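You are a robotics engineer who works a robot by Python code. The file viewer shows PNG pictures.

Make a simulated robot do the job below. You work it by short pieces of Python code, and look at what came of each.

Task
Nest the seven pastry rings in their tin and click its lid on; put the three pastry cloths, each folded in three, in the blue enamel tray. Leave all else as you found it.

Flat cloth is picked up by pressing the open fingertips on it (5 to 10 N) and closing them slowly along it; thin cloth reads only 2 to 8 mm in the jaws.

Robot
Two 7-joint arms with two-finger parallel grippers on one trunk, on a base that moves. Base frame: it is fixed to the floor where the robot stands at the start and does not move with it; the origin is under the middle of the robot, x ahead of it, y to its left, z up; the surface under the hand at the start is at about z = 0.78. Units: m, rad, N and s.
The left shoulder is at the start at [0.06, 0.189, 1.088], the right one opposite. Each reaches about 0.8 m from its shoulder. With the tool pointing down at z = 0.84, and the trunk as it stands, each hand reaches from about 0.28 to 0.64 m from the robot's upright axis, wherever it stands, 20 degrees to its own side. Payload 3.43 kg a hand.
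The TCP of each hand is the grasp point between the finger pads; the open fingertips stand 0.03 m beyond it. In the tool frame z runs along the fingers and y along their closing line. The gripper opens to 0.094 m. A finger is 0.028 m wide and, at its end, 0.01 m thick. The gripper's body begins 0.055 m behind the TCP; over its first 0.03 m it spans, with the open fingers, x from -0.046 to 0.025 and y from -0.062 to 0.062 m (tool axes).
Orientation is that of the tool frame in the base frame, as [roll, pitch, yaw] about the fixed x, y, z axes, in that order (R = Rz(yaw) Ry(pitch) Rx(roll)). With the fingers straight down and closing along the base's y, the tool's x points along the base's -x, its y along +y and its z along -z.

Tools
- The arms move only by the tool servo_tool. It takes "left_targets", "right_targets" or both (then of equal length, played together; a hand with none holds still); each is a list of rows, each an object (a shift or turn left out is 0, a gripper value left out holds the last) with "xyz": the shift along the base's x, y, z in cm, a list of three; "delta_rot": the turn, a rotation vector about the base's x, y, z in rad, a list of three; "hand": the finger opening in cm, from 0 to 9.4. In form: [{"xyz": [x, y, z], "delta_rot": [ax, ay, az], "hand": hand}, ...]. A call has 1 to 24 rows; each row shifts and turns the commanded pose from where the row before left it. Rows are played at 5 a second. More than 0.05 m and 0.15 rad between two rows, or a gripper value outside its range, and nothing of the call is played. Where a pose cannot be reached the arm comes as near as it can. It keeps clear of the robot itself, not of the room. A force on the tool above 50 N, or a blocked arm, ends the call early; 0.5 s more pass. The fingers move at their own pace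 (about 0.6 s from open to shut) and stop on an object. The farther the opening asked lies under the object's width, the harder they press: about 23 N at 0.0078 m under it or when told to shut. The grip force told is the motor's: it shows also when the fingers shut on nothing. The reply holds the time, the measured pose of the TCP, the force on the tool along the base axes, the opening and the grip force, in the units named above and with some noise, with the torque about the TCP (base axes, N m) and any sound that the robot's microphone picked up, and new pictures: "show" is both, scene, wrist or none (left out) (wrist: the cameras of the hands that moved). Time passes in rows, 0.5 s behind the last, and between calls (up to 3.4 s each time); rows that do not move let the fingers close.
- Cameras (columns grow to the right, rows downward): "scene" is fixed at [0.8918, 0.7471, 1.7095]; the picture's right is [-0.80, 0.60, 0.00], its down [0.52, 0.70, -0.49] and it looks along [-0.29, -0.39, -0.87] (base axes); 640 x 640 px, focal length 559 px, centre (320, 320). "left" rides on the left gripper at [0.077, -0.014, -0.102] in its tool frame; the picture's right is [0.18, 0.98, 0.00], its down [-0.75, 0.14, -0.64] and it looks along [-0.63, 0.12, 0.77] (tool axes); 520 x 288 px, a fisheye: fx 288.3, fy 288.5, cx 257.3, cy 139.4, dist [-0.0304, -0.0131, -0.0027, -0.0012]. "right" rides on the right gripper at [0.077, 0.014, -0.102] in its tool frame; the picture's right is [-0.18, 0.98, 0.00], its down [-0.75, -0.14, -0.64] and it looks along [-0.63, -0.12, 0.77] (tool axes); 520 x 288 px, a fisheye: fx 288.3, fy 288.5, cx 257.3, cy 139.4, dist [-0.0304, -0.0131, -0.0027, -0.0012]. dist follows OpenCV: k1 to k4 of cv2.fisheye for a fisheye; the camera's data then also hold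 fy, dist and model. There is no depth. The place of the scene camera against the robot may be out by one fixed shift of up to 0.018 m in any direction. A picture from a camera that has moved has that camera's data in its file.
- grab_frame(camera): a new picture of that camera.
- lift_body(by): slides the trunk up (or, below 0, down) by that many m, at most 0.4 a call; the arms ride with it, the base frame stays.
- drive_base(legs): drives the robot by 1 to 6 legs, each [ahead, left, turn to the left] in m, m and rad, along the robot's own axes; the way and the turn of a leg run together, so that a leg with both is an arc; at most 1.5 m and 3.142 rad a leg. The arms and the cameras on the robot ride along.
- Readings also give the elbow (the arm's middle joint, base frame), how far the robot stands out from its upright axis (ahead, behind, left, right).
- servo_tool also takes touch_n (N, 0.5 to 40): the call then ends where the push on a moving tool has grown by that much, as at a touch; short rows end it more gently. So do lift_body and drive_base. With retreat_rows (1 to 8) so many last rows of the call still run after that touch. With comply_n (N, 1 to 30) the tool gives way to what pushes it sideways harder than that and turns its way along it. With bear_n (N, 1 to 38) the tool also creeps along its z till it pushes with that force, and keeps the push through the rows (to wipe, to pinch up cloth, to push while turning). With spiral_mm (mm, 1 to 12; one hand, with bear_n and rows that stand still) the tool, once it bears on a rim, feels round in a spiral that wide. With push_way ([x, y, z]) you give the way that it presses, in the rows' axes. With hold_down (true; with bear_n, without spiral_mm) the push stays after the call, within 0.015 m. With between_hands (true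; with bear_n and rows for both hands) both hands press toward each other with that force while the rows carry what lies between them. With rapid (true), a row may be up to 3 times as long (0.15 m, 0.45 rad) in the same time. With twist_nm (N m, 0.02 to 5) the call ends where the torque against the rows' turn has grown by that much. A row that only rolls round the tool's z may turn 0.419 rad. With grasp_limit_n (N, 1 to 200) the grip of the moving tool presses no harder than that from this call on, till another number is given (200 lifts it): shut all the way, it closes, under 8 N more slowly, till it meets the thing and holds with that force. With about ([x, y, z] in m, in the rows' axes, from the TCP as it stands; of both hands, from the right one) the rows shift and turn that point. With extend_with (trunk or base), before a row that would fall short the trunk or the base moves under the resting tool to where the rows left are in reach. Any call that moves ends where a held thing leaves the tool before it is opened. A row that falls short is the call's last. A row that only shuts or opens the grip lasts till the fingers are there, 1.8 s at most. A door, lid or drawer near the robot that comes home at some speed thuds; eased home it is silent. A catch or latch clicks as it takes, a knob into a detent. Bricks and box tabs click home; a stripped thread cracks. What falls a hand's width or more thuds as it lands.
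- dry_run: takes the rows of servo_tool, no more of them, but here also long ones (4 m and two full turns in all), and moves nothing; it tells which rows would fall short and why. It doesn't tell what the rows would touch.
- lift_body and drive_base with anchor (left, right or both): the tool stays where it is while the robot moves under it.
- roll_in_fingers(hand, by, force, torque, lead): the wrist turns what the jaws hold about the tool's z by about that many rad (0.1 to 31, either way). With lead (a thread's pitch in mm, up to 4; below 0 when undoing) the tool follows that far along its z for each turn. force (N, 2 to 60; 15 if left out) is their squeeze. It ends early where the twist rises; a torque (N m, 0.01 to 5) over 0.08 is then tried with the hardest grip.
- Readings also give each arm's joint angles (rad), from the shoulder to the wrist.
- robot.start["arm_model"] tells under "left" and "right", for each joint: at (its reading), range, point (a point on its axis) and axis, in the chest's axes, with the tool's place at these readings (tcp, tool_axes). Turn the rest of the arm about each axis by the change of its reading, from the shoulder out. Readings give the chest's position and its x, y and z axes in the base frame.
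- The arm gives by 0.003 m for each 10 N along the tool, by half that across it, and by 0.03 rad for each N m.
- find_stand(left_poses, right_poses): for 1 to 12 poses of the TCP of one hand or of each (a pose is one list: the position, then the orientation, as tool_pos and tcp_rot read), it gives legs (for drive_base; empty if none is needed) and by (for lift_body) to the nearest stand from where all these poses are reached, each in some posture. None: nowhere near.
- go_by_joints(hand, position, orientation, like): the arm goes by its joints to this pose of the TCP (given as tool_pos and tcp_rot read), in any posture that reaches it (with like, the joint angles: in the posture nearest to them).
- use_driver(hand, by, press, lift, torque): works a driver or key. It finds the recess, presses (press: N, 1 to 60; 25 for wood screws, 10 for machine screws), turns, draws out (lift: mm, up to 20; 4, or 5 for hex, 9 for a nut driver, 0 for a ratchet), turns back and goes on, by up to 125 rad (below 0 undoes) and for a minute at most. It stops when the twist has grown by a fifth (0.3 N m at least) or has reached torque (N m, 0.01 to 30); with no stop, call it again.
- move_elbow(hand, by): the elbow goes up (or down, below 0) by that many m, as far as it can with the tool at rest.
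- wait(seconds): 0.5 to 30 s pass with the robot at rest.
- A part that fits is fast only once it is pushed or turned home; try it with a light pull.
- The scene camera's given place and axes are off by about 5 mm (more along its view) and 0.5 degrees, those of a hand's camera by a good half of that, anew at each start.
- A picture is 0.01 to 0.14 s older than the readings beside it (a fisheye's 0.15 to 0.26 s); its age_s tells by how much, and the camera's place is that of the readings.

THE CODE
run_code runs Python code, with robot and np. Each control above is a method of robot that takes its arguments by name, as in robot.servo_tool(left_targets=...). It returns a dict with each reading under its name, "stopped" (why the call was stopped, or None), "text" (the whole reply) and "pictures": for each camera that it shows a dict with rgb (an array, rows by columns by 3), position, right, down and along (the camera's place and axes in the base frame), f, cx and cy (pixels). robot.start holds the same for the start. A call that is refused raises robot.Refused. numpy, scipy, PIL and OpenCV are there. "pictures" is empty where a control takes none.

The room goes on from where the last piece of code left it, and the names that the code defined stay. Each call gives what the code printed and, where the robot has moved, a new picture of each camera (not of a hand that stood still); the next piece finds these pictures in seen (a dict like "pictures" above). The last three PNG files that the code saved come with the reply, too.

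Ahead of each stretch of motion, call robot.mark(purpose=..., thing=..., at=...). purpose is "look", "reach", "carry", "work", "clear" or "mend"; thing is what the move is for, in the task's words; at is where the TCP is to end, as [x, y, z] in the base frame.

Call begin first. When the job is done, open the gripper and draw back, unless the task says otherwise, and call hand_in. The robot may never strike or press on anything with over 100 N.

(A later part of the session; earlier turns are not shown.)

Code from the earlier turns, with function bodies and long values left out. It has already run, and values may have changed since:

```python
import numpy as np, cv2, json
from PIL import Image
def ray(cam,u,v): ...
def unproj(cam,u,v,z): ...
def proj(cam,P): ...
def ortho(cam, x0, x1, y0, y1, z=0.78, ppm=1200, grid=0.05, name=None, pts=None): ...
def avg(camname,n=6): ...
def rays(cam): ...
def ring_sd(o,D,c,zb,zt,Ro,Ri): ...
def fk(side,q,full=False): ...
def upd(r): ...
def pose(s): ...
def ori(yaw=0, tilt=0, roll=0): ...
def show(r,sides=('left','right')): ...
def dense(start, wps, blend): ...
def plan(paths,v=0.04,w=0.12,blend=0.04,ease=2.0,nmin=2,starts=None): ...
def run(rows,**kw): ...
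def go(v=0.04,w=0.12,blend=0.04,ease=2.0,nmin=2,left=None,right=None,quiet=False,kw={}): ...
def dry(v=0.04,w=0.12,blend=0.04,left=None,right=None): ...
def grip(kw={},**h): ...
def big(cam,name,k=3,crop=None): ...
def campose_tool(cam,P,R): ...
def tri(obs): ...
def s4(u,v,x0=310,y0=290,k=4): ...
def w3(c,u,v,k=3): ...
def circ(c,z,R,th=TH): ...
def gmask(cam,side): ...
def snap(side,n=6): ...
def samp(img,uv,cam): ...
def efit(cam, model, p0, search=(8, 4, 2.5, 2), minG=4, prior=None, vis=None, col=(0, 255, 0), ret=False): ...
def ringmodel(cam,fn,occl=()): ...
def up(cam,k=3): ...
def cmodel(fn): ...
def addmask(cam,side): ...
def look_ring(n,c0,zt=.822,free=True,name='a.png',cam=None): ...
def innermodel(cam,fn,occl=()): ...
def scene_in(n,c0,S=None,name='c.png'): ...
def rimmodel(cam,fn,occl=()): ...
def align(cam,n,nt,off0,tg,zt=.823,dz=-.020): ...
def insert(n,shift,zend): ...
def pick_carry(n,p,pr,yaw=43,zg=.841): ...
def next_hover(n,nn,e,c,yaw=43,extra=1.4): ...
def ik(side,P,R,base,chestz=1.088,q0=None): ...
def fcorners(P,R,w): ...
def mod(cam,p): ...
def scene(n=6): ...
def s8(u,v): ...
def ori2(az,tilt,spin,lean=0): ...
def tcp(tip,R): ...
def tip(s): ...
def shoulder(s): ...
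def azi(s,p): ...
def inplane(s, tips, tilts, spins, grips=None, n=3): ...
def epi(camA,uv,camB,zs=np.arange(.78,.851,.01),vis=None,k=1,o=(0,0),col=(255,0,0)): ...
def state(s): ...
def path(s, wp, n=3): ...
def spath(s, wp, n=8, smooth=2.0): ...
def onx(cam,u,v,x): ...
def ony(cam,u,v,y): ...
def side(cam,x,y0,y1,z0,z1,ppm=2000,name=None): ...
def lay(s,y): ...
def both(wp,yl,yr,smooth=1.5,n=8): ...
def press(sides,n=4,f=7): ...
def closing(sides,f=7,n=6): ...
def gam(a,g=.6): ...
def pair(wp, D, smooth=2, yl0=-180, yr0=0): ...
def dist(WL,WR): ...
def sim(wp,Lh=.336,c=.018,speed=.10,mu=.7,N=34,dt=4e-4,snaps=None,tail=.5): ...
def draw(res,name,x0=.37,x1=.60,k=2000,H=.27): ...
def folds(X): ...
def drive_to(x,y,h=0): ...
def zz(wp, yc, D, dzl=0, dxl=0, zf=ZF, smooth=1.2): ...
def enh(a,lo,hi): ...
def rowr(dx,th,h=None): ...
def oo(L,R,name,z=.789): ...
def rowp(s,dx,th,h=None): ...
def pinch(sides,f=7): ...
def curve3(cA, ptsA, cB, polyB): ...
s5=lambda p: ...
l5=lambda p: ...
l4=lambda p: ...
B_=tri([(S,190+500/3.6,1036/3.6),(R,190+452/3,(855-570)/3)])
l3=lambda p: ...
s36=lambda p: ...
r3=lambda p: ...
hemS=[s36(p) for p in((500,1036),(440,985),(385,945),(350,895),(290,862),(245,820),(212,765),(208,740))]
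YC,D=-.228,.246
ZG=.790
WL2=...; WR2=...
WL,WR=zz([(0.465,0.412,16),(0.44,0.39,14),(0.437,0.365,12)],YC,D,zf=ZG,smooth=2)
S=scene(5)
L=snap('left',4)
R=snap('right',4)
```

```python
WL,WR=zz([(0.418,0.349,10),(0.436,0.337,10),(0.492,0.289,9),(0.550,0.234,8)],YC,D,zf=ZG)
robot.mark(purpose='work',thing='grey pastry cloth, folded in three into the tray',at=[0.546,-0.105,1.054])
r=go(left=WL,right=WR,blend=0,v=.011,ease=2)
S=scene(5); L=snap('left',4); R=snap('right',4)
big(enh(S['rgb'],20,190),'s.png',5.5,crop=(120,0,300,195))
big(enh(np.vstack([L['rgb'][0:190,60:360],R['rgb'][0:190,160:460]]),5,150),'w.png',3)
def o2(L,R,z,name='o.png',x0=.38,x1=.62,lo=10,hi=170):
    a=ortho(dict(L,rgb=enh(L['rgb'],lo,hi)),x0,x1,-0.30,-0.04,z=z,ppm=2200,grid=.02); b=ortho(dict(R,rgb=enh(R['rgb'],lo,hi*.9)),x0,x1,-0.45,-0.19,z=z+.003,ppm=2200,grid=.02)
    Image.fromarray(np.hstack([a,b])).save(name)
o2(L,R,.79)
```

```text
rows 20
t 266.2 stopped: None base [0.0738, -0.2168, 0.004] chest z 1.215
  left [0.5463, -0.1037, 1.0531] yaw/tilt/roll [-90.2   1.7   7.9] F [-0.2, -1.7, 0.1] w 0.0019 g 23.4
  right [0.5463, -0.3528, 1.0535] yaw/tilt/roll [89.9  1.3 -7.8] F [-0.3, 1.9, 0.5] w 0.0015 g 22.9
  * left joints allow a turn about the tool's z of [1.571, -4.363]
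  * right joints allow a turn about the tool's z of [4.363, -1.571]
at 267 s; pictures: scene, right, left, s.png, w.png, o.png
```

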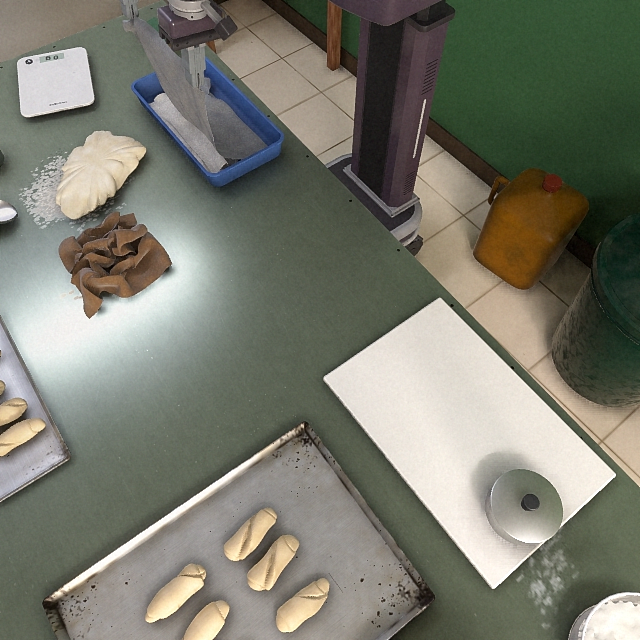

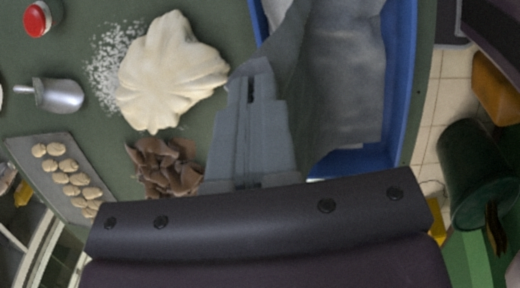

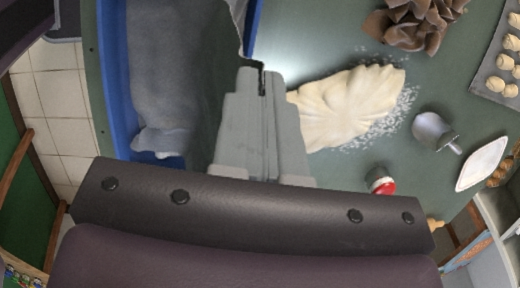

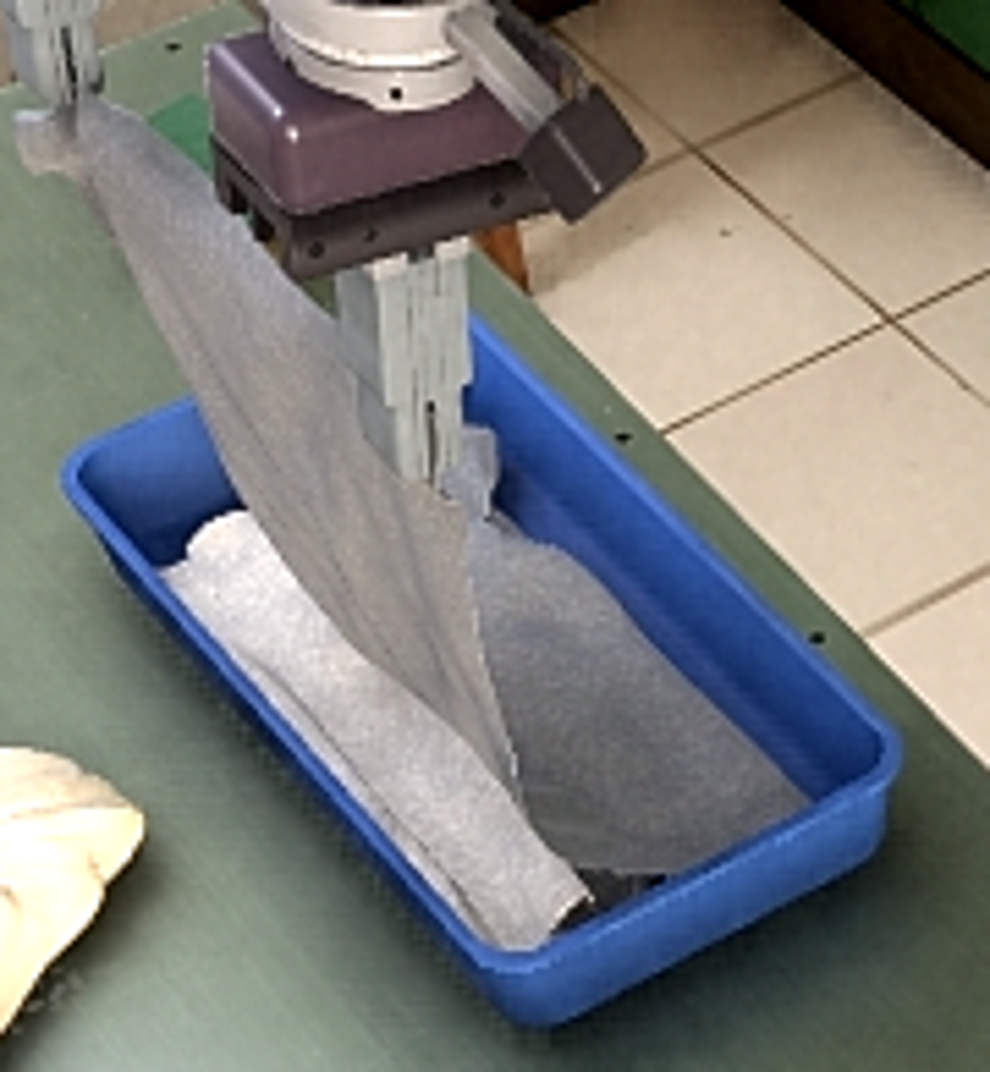

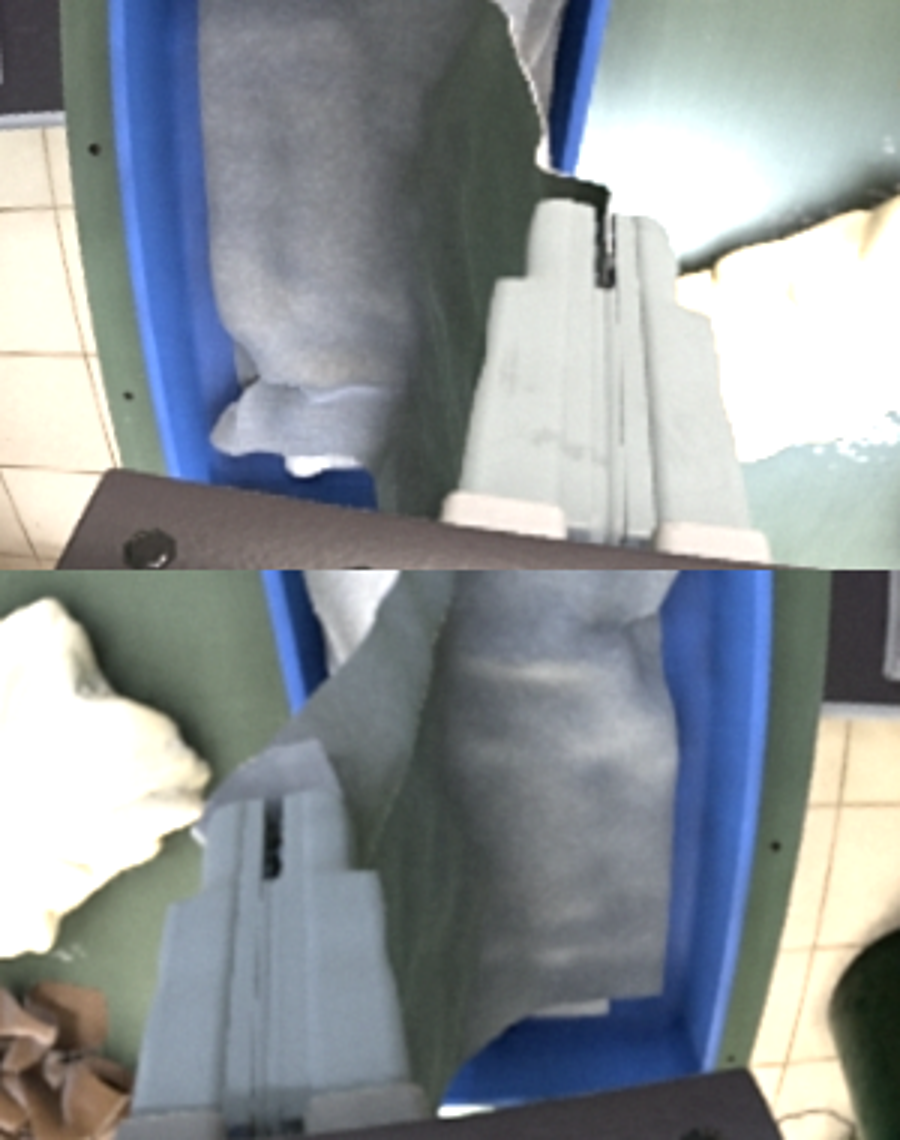

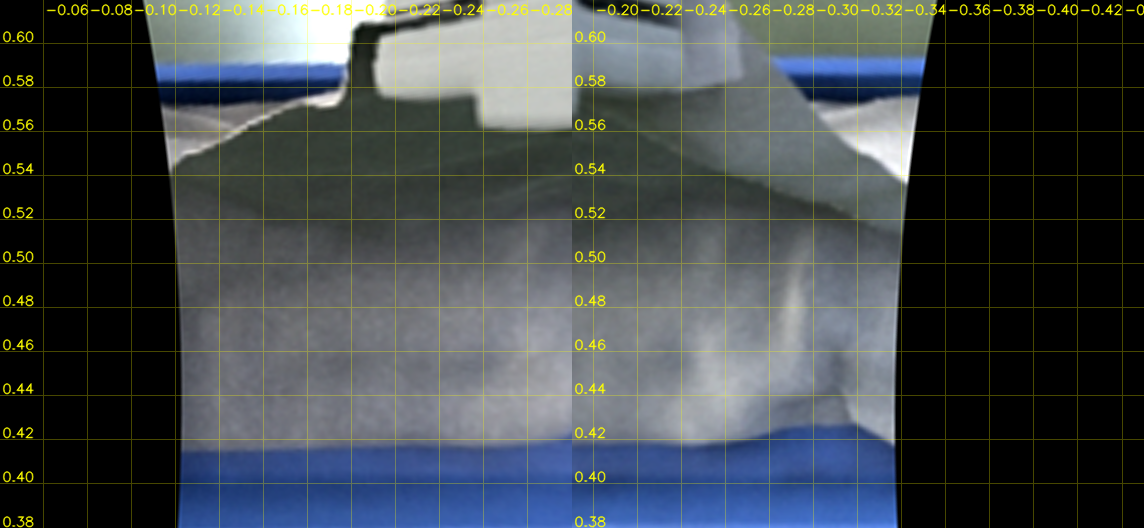

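```python
print(tri([(L,131,146.7),(S,120+494/5.5,432/5.5)]))
print(tri([(L,60+256/3,380/3),(R,160+655/3,(620-570)/3)]))
print(tri([(L,60+256/3,380/3),(S,120+490/5.5,515/5.5)]))
L=snap('left',10); R=snap('right',10)
big(enh(L['rgb'][80:175,110:230],15,120),'w.png',8)
big(enh(R['rgb'][0:80,270:400],15,120),'w2.png',8)
```

```text
(array([ 0.42579497, -0.31508645,  0.85361829]), [2.6, 2.6])
(array([ 0.43714546, -0.31851201,  0.80838434]), [4.6, 4.6])
(array([ 0.44745473, -0.28770815,  0.84000754]), [2.6, 2.6])
at 267 s; pictures: w.png, w2.png
```

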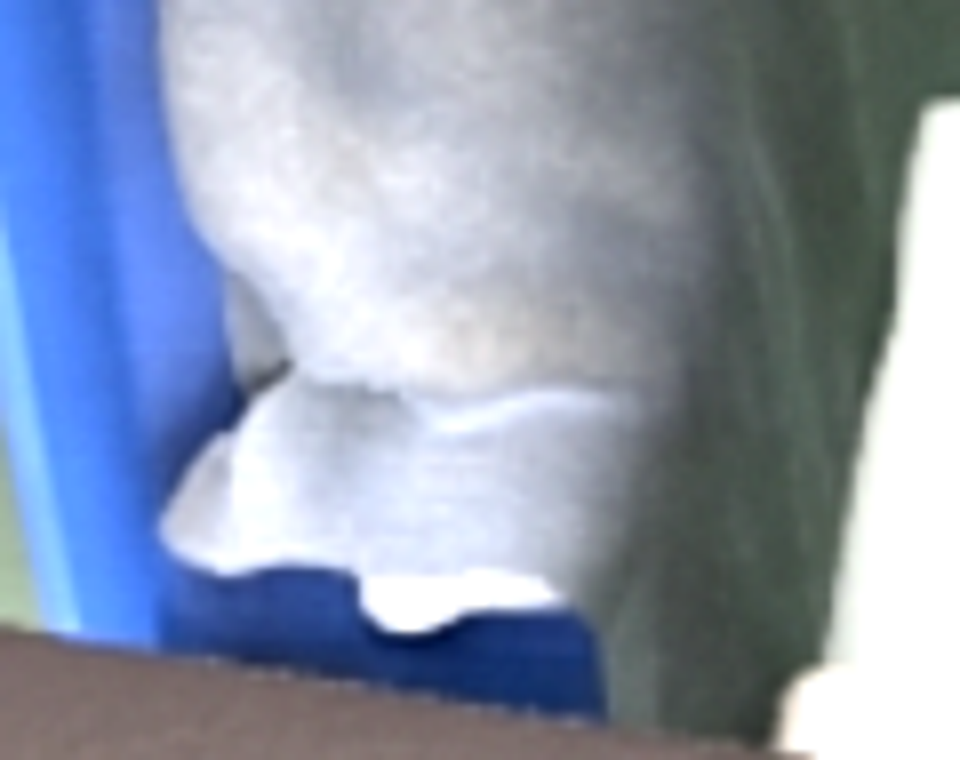

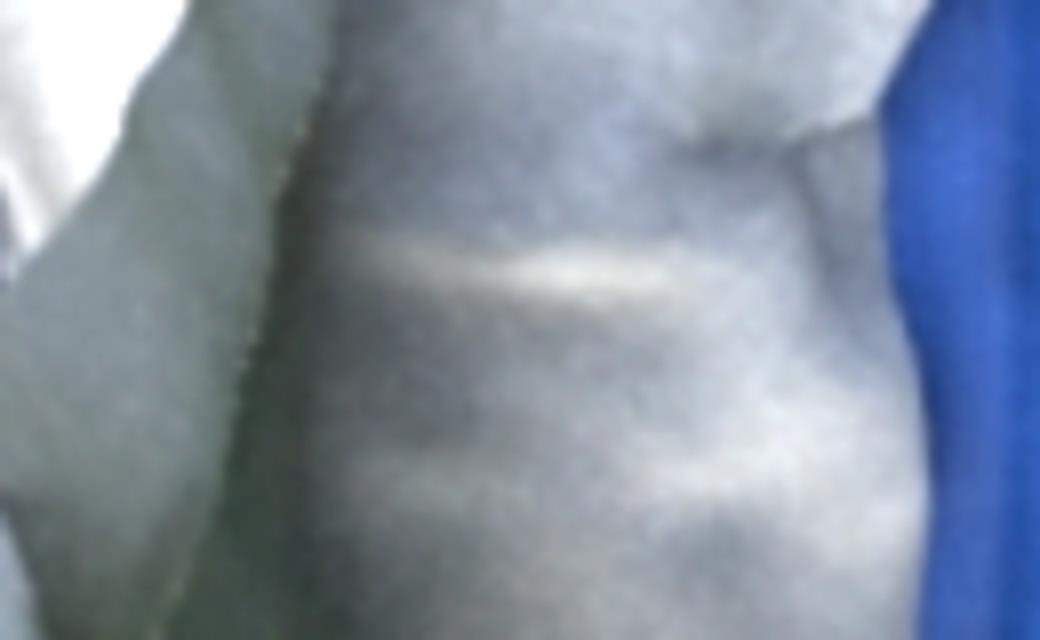

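```python
D=.243; ZG=.794
WL,WR=zz([(0.541,0.219,7),(0.48,0.166,5),(0.416,0.109,3)],YC,D,zf=ZG)
dry(left=WL,right=WR)
r=go(left=WL,right=WR,blend=0,v=.013,ease=2)
S=scene(5); L=snap('left',4); R=snap('right',4)
big(enh(S['rgb'],20,190),'s.png',5.5,crop=(120,15,300,195))
big(enh(np.vstack([L['rgb'][0:190,160:460],R['rgb'][0:190,60:360]]),5,150),'w.png',3)
o2(L,R,.80)
```

```text
N 7 every row is in reach
rows 16
t 271.4 stopped: None base [0.0738, -0.2168, 0.004] chest z 1.2144
  left [0.4144, -0.1055, 0.9337] yaw/tilt/roll [-89.9   0.5   3. ] F [0.4, -0.4, 0.3] w 0.0019 g 22.7
  right [0.415, -0.3501, 0.9318] yaw/tilt/roll [90.1  0.6 -2.9] F [0.0, 0.4, 0.0] w 0.0015 g 23.1
  * left joints allow a turn about the tool's z of [4.538, -6.283]
  * right joints allow a turn about the tool's z of [6.283, -4.363]
at 271 s; pictures: scene, right, left, s.png, w.png, o.png
```

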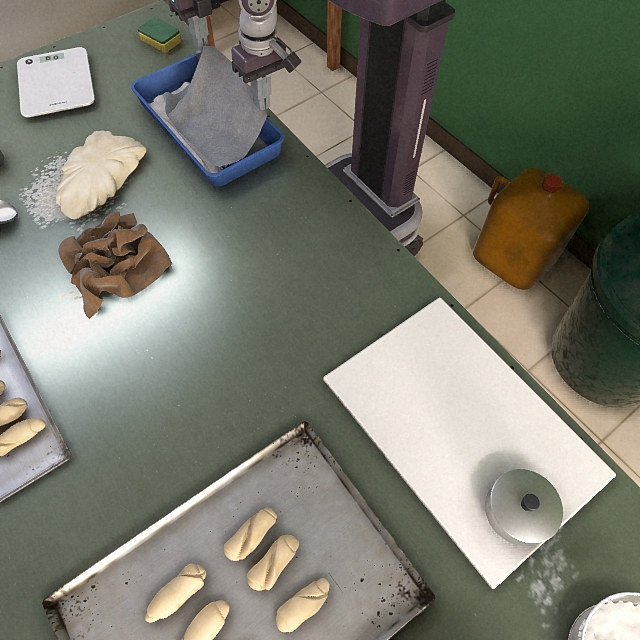

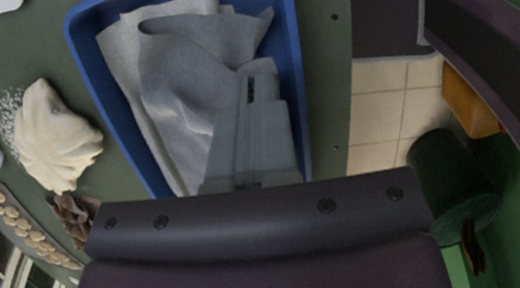

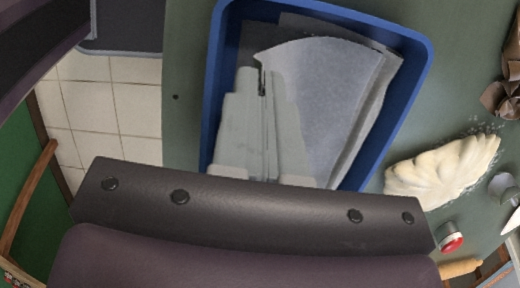

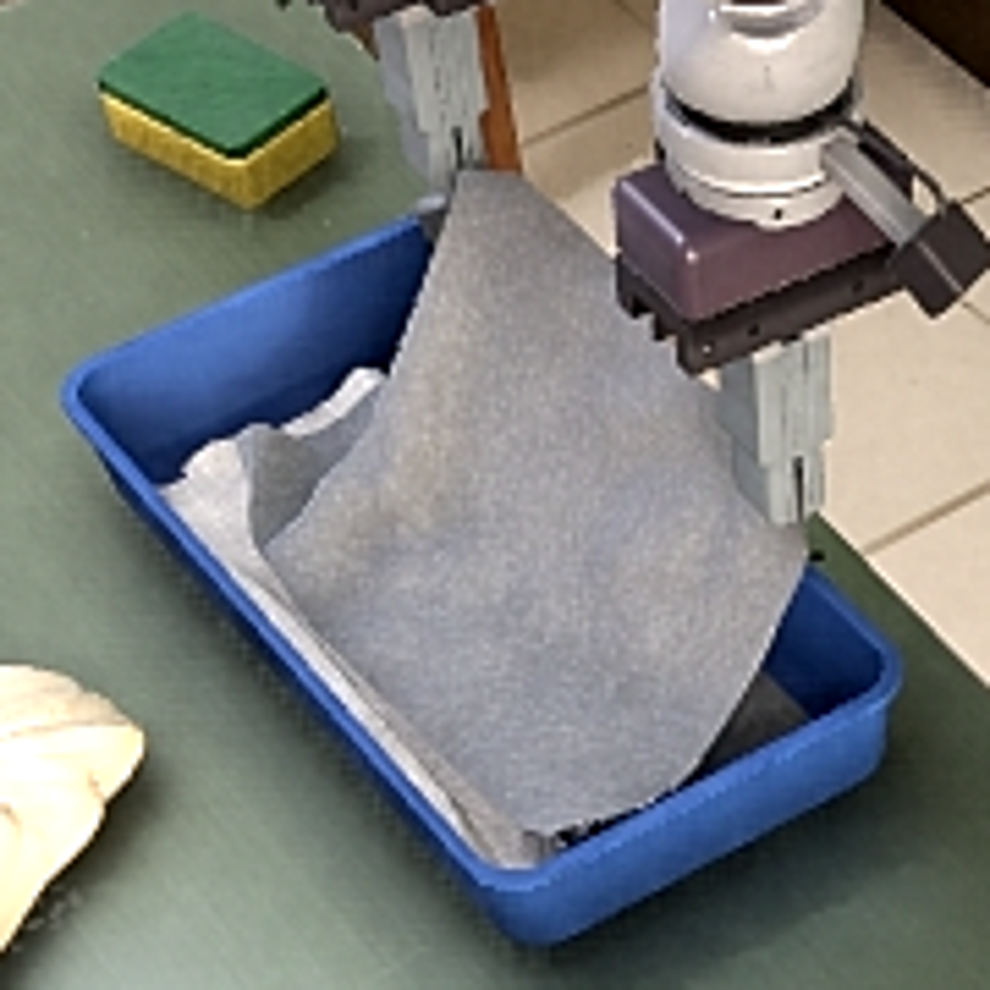

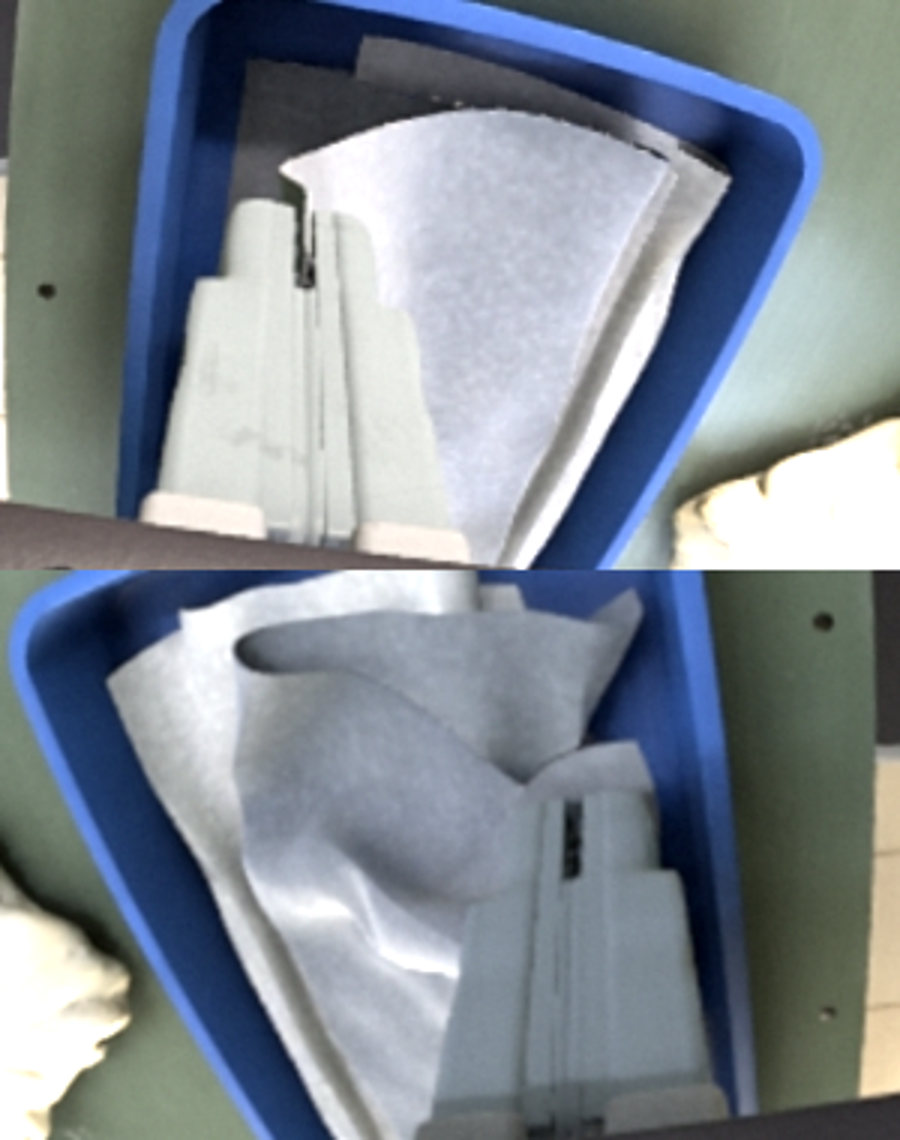

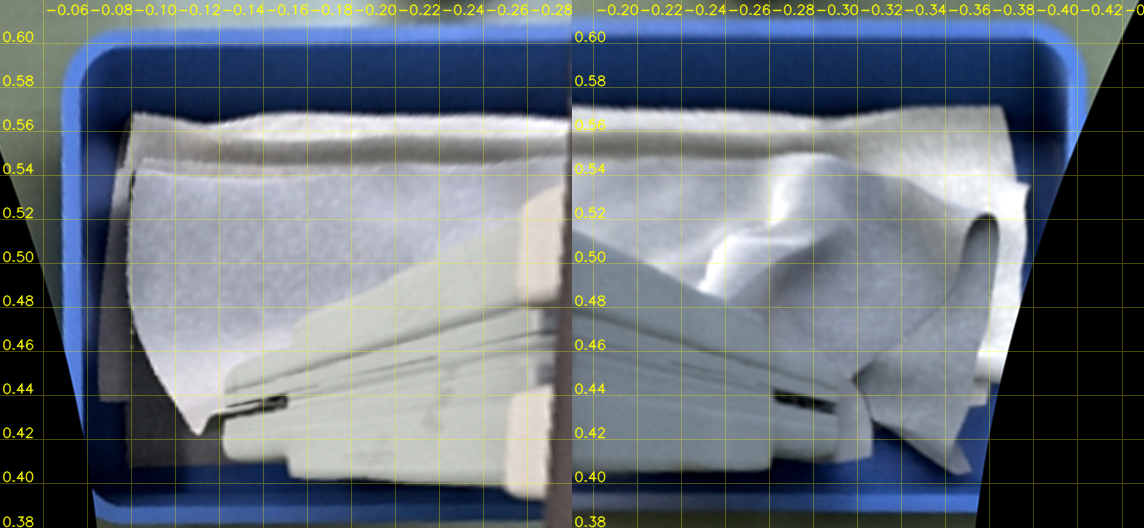

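```python
WL,WR=zz([(0.415,0.091,0,0),(0.463,0.063,-9,.5),(0.513,0.030,-22,1)],YC,D,zf=ZG,dxl=-.007,smooth=2)
dry(left=WL,right=WR,v=.011)
r=go(left=WL,right=WR,blend=0,v=.011,w=.06,ease=2)
S=scene(5); L=snap('left',4); R=snap('right',4)
big(enh(S['rgb'],20,190),'s.png',5.5,crop=(120,15,300,195))
big(enh(np.vstack([L['rgb'][0:190,130:430],R['rgb'][0:190,90:390]]),5,150),'w.png',3)
o2(L,R,.80)
```

```text
N 15 every row is in reach
rows 15
t 275.2 stopped: None base [0.0738, -0.2168, 0.004] chest z 1.2145
  left [0.5161, -0.1087, 0.8511] yaw/tilt/roll [-90.9  -4.1 -21.6] F [0.1, -0.5, -0.1] w 0.0019 g 23.3
  right [0.524, -0.3476, 0.8516] yaw/tilt/roll [90.8 -3.3 21.8] F [0.3, 0.5, 0.3] w 0.0015 g 23.3
  * left joints allow a turn about the tool's z of [1.571, -4.363]
  * right joints allow a turn about the tool's z of [4.363, -1.571]
at 275 s; pictures: scene, right, left, s.png, w.png, o.png
```

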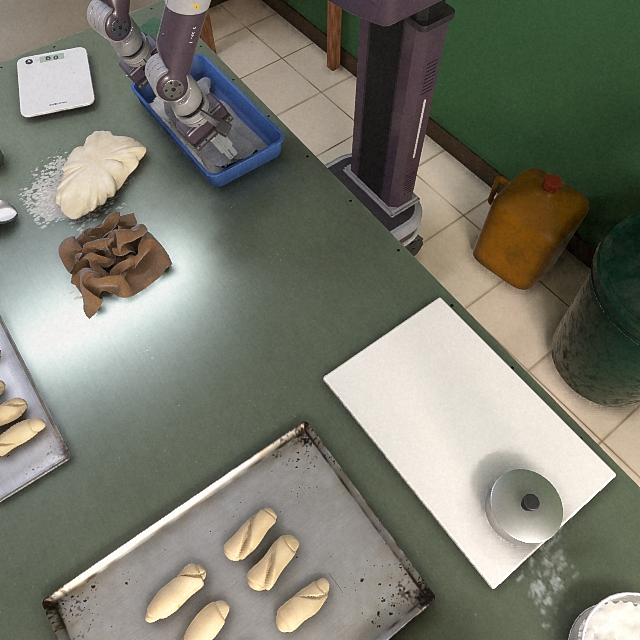

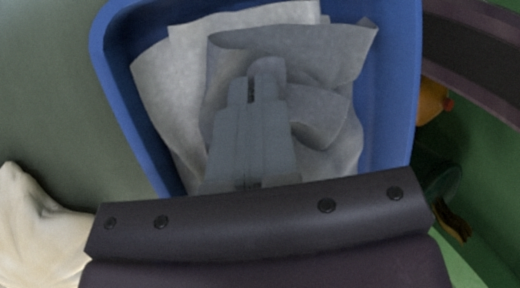

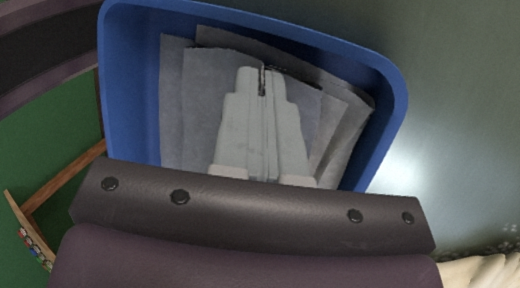

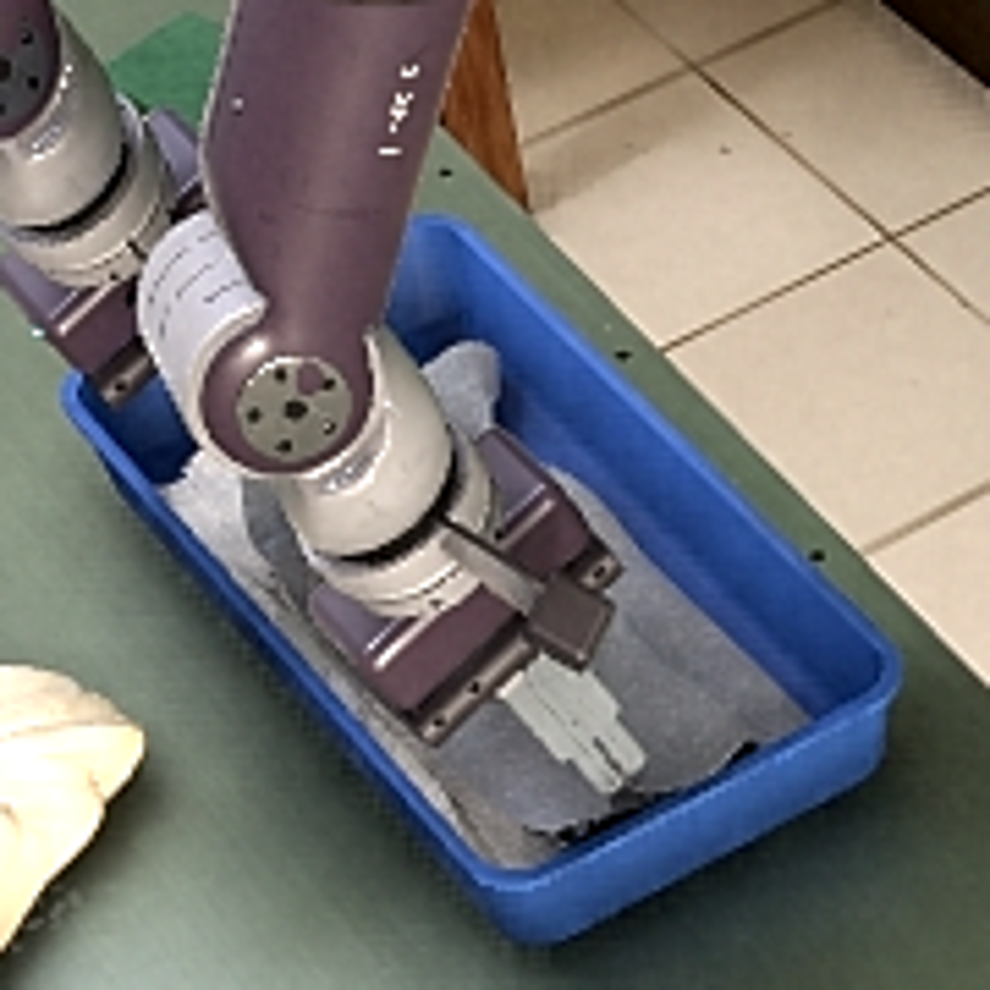

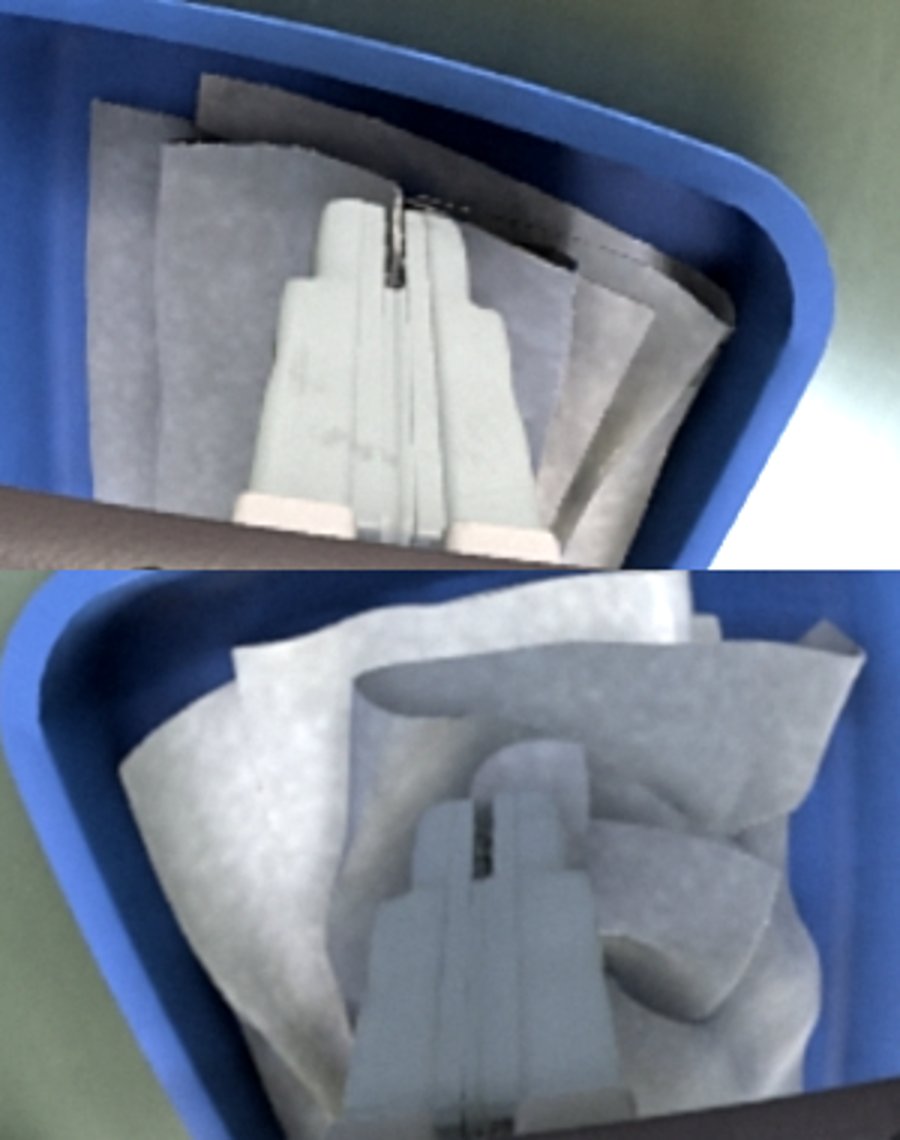

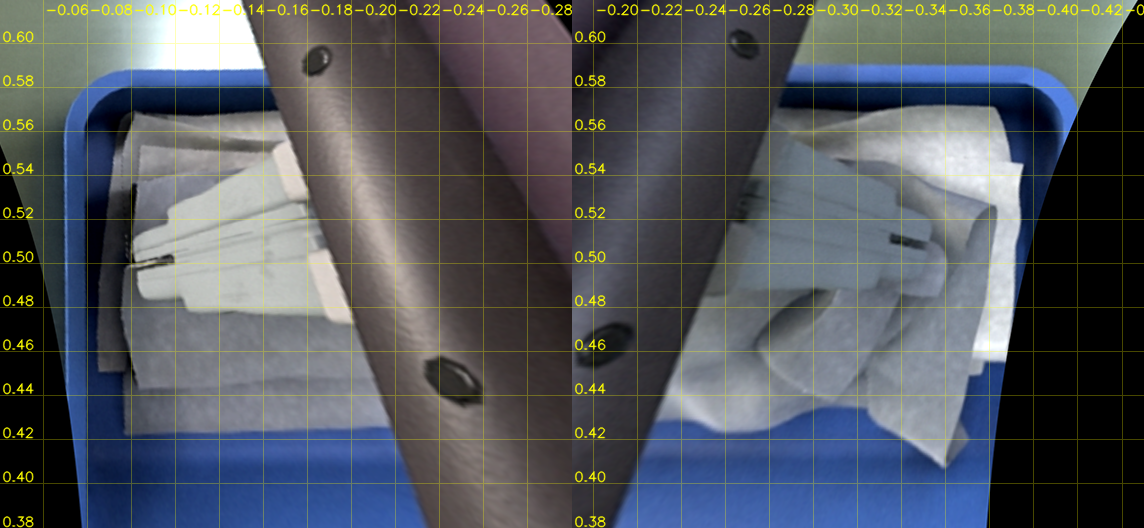

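```python
wl=[([0.50,-0.107,1.0],0,-90),([0.52,-0.095,1.23],22,-90),([0.57,-0.058,1.31],37,-120),([0.61,-0.055,1.33],46,-150)]
wr=[([0.50,-0.348,1.0],0,90),([0.52,-0.33,1.23],22,90),([0.525,-0.225,1.20],42,60),([0.528,-0.104,1.122],62,35)]
WL=spath('left',wl,smooth=2.2); WR=spath('right',wr,smooth=2.2)
print([round(float(np.linalg.norm((a[0]+a[1].apply([0,0,.03]))-(b[0]+b[1].apply([0,0,.03])))),3) for a,b in zip(WL,WR)])
dry(left=WL,right=WR)
```

```text
[0.243, 0.242, 0.242, 0.242, 0.242, 0.241, 0.241, 0.241, 0.24, 0.239, 0.239, 0.238, 0.237, 0.235, 0.232, 0.229, 0.224, 0.219, 0.214, 0.209, 0.206, 0.203, 0.201, 0.2, 0.199, 0.199, 0.2, 0.202, 0.207, 0.212, 0.22, 0.229]
N 23 every row is in reach
at 275 s; pictures: scene
```

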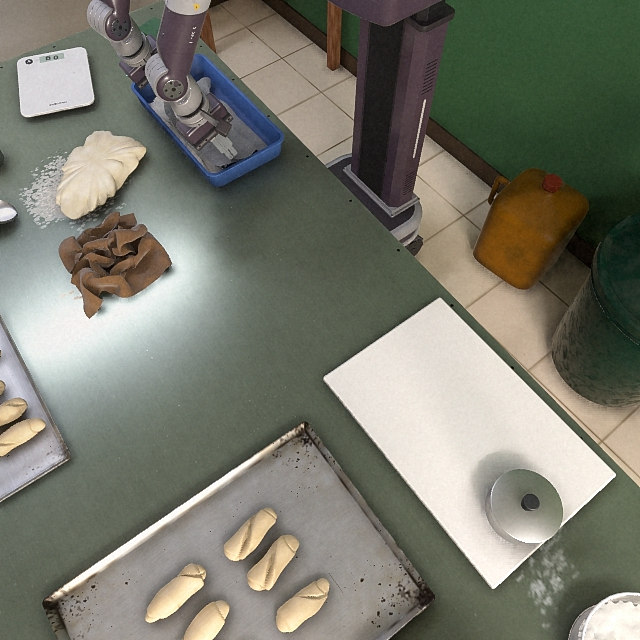

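```python
robot.mark(purpose='mend',thing='grey pastry cloth: lift it out to take its right corner by the edge',at=[0.507,-0.12,1.136])
r=go(left=WL,right=WR,blend=0,v=.023,w=.075,ease=3.5)
S=scene(2); S=scene(4); L=snap('left',3); R=snap('right',4)
big(enh(S['rgb'],20,190),'s.png',4,crop=(80,0,340,260))
big(enh(np.vstack([L['rgb'],R['rgb']]),5,150),'w.png',2)
```

```text
rows 38
t 285.4 stopped: None base [0.0738, -0.2168, 0.004] chest z 1.2164
  left [0.589, -0.0544, 1.3511] yaw/tilt/roll [-139.6  -37.1   29.5] F [0.1, -0.3, 0.0] w 0.0019 g 23.3
  right [0.507, -0.1207, 1.1359] yaw/tilt/roll [32.  61.9  5.2] F [-0.3, 0.2, 0.4] w 0.0015 g 23.2
  * left joints allow a turn about the tool's z of [0.349, -5.411]
  * right joints allow a turn about the tool's z of [2.967, -2.967]
at 287 s; pictures: scene, right, left, s.png, w.png
```

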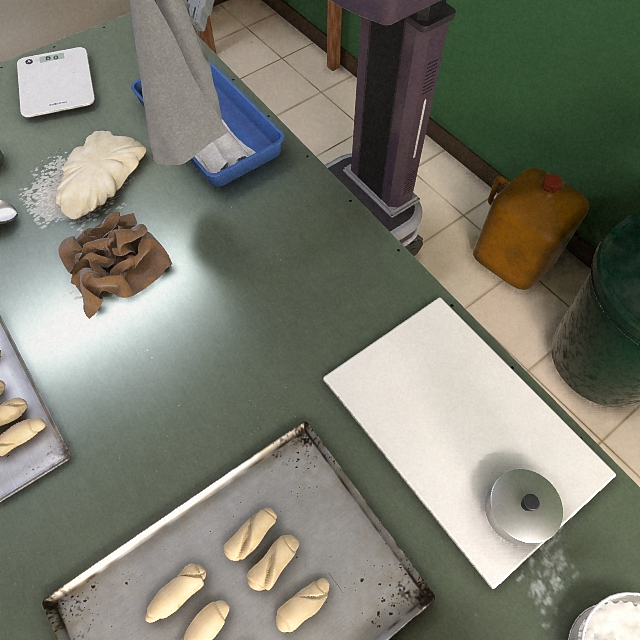

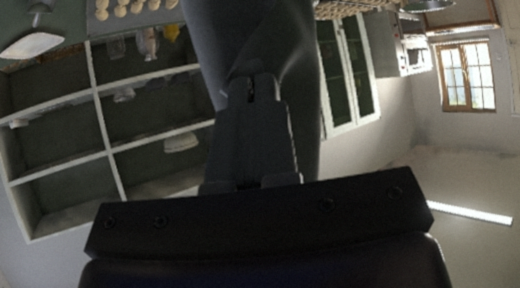

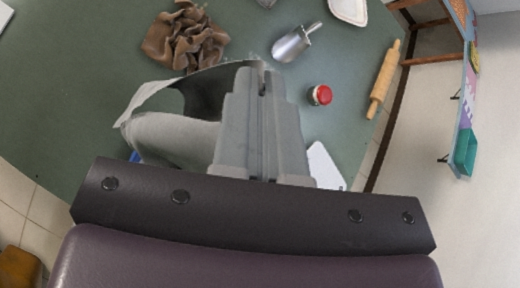

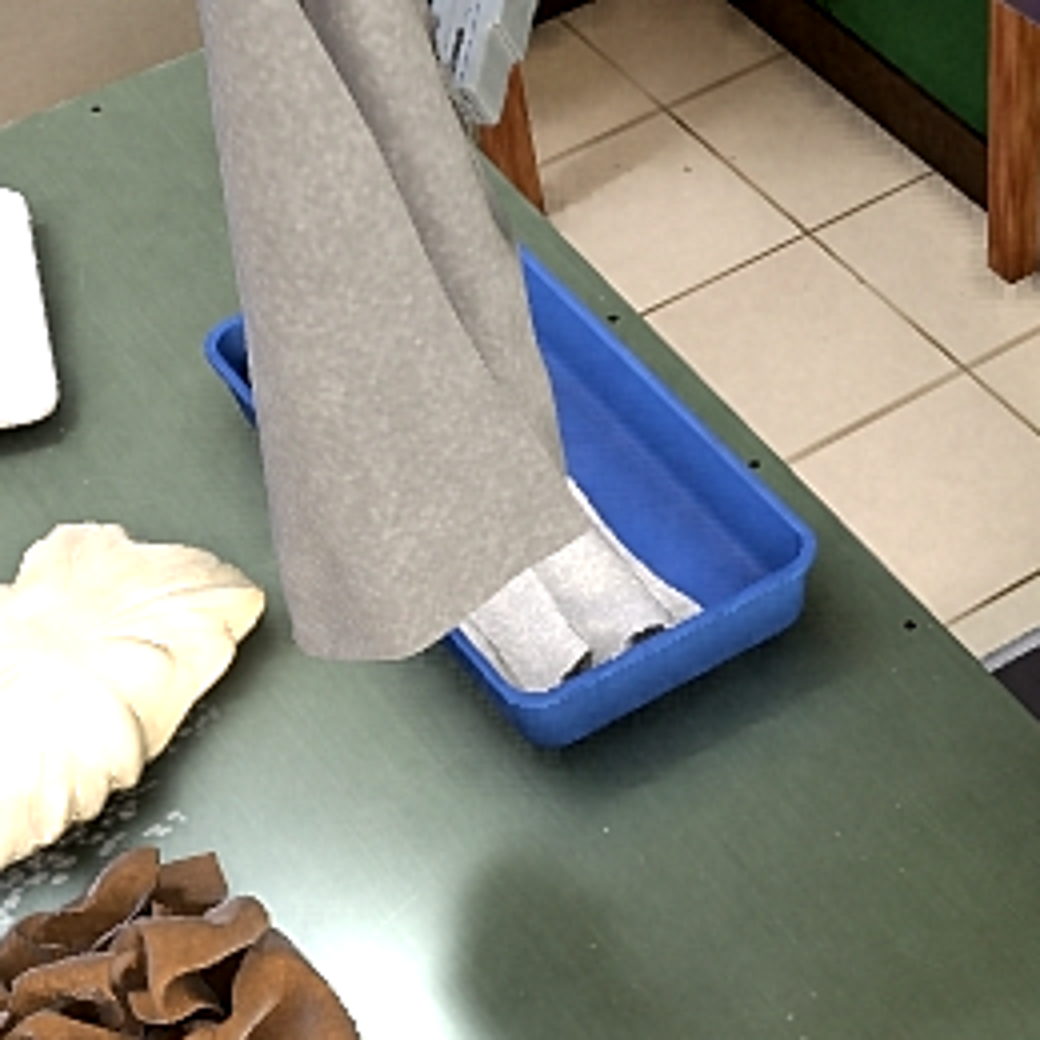

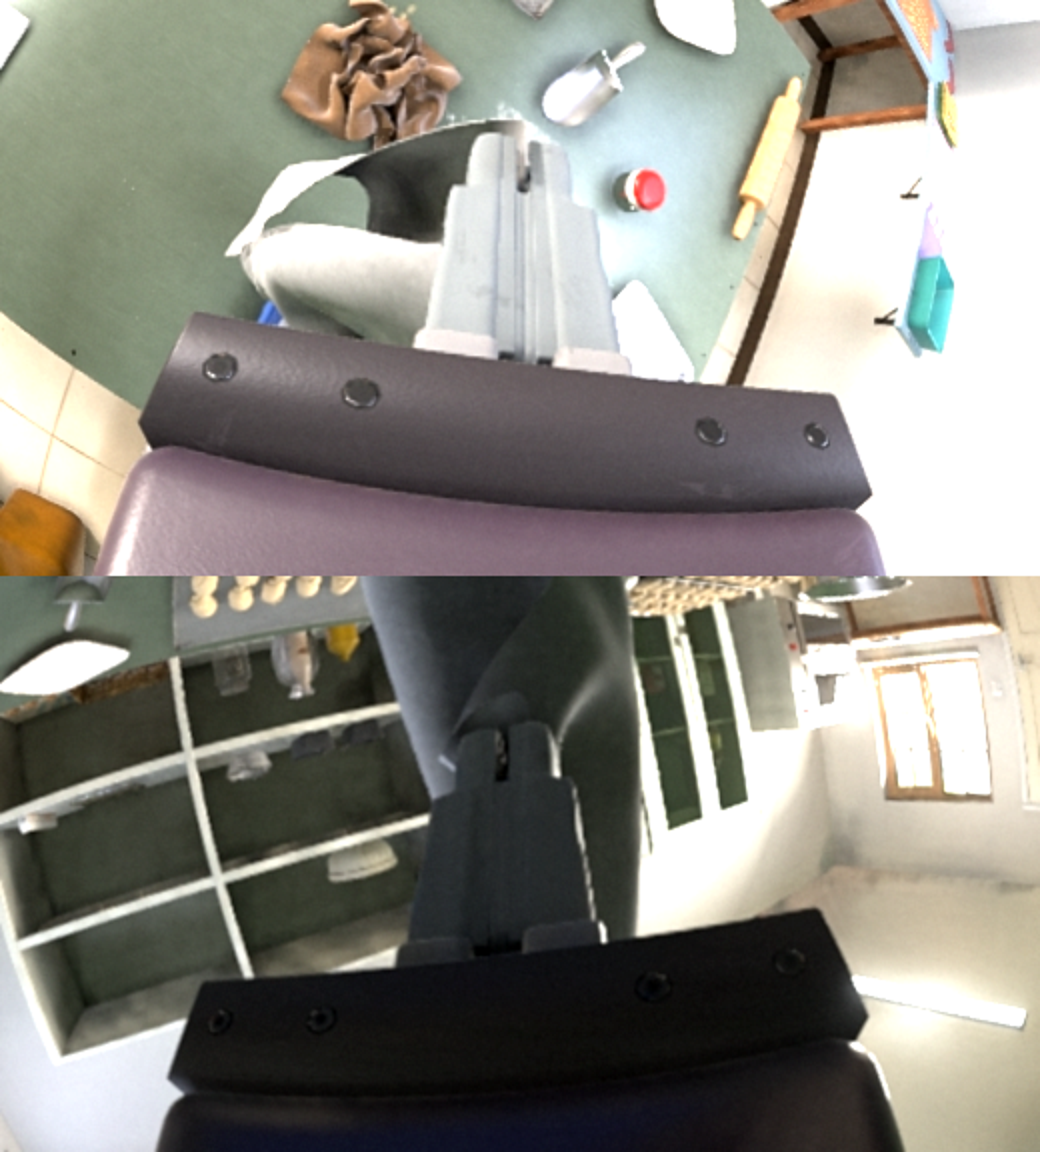

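```python
p,Rr=pose('right'); z=Rr.apply([0,0,1])
r=run({'right':[{'hand':2.5},{'xyz':[round(float(c),3) for c in -z*1.0],'hand':4.5},{'xyz':[round(float(c),3) for c in -z*1.8]},{'xyz':[round(float(c),3) for c in -z*1.2]}]}); show(r,('right',))
S=scene(2); S=scene(5); L=snap('left',4); R=snap('right',6)
big(enh(S['rgb'],30,190),'s.png',6,crop=(110,0,290,180))
big(enh(R['rgb'][0:200,110:400],3,100),'w.png',4)
big(enh(L['rgb'][0:190,70:330],10,190),'w2.png',4)
```

```text
t 288.1 stopped: None base [0.0738, -0.2168, 0.004] chest z 1.2163
  right [0.4782, -0.1423, 1.1548] yaw/tilt/roll [32.  61.7  5.2] F [-0.7, 0.4, 0.7] w 0.0446 g 0.1
  * right joints allow a turn about the tool's z of [2.967, -2.967]
at 292 s; pictures: scene, right, s.png, w.png, w2.png
```

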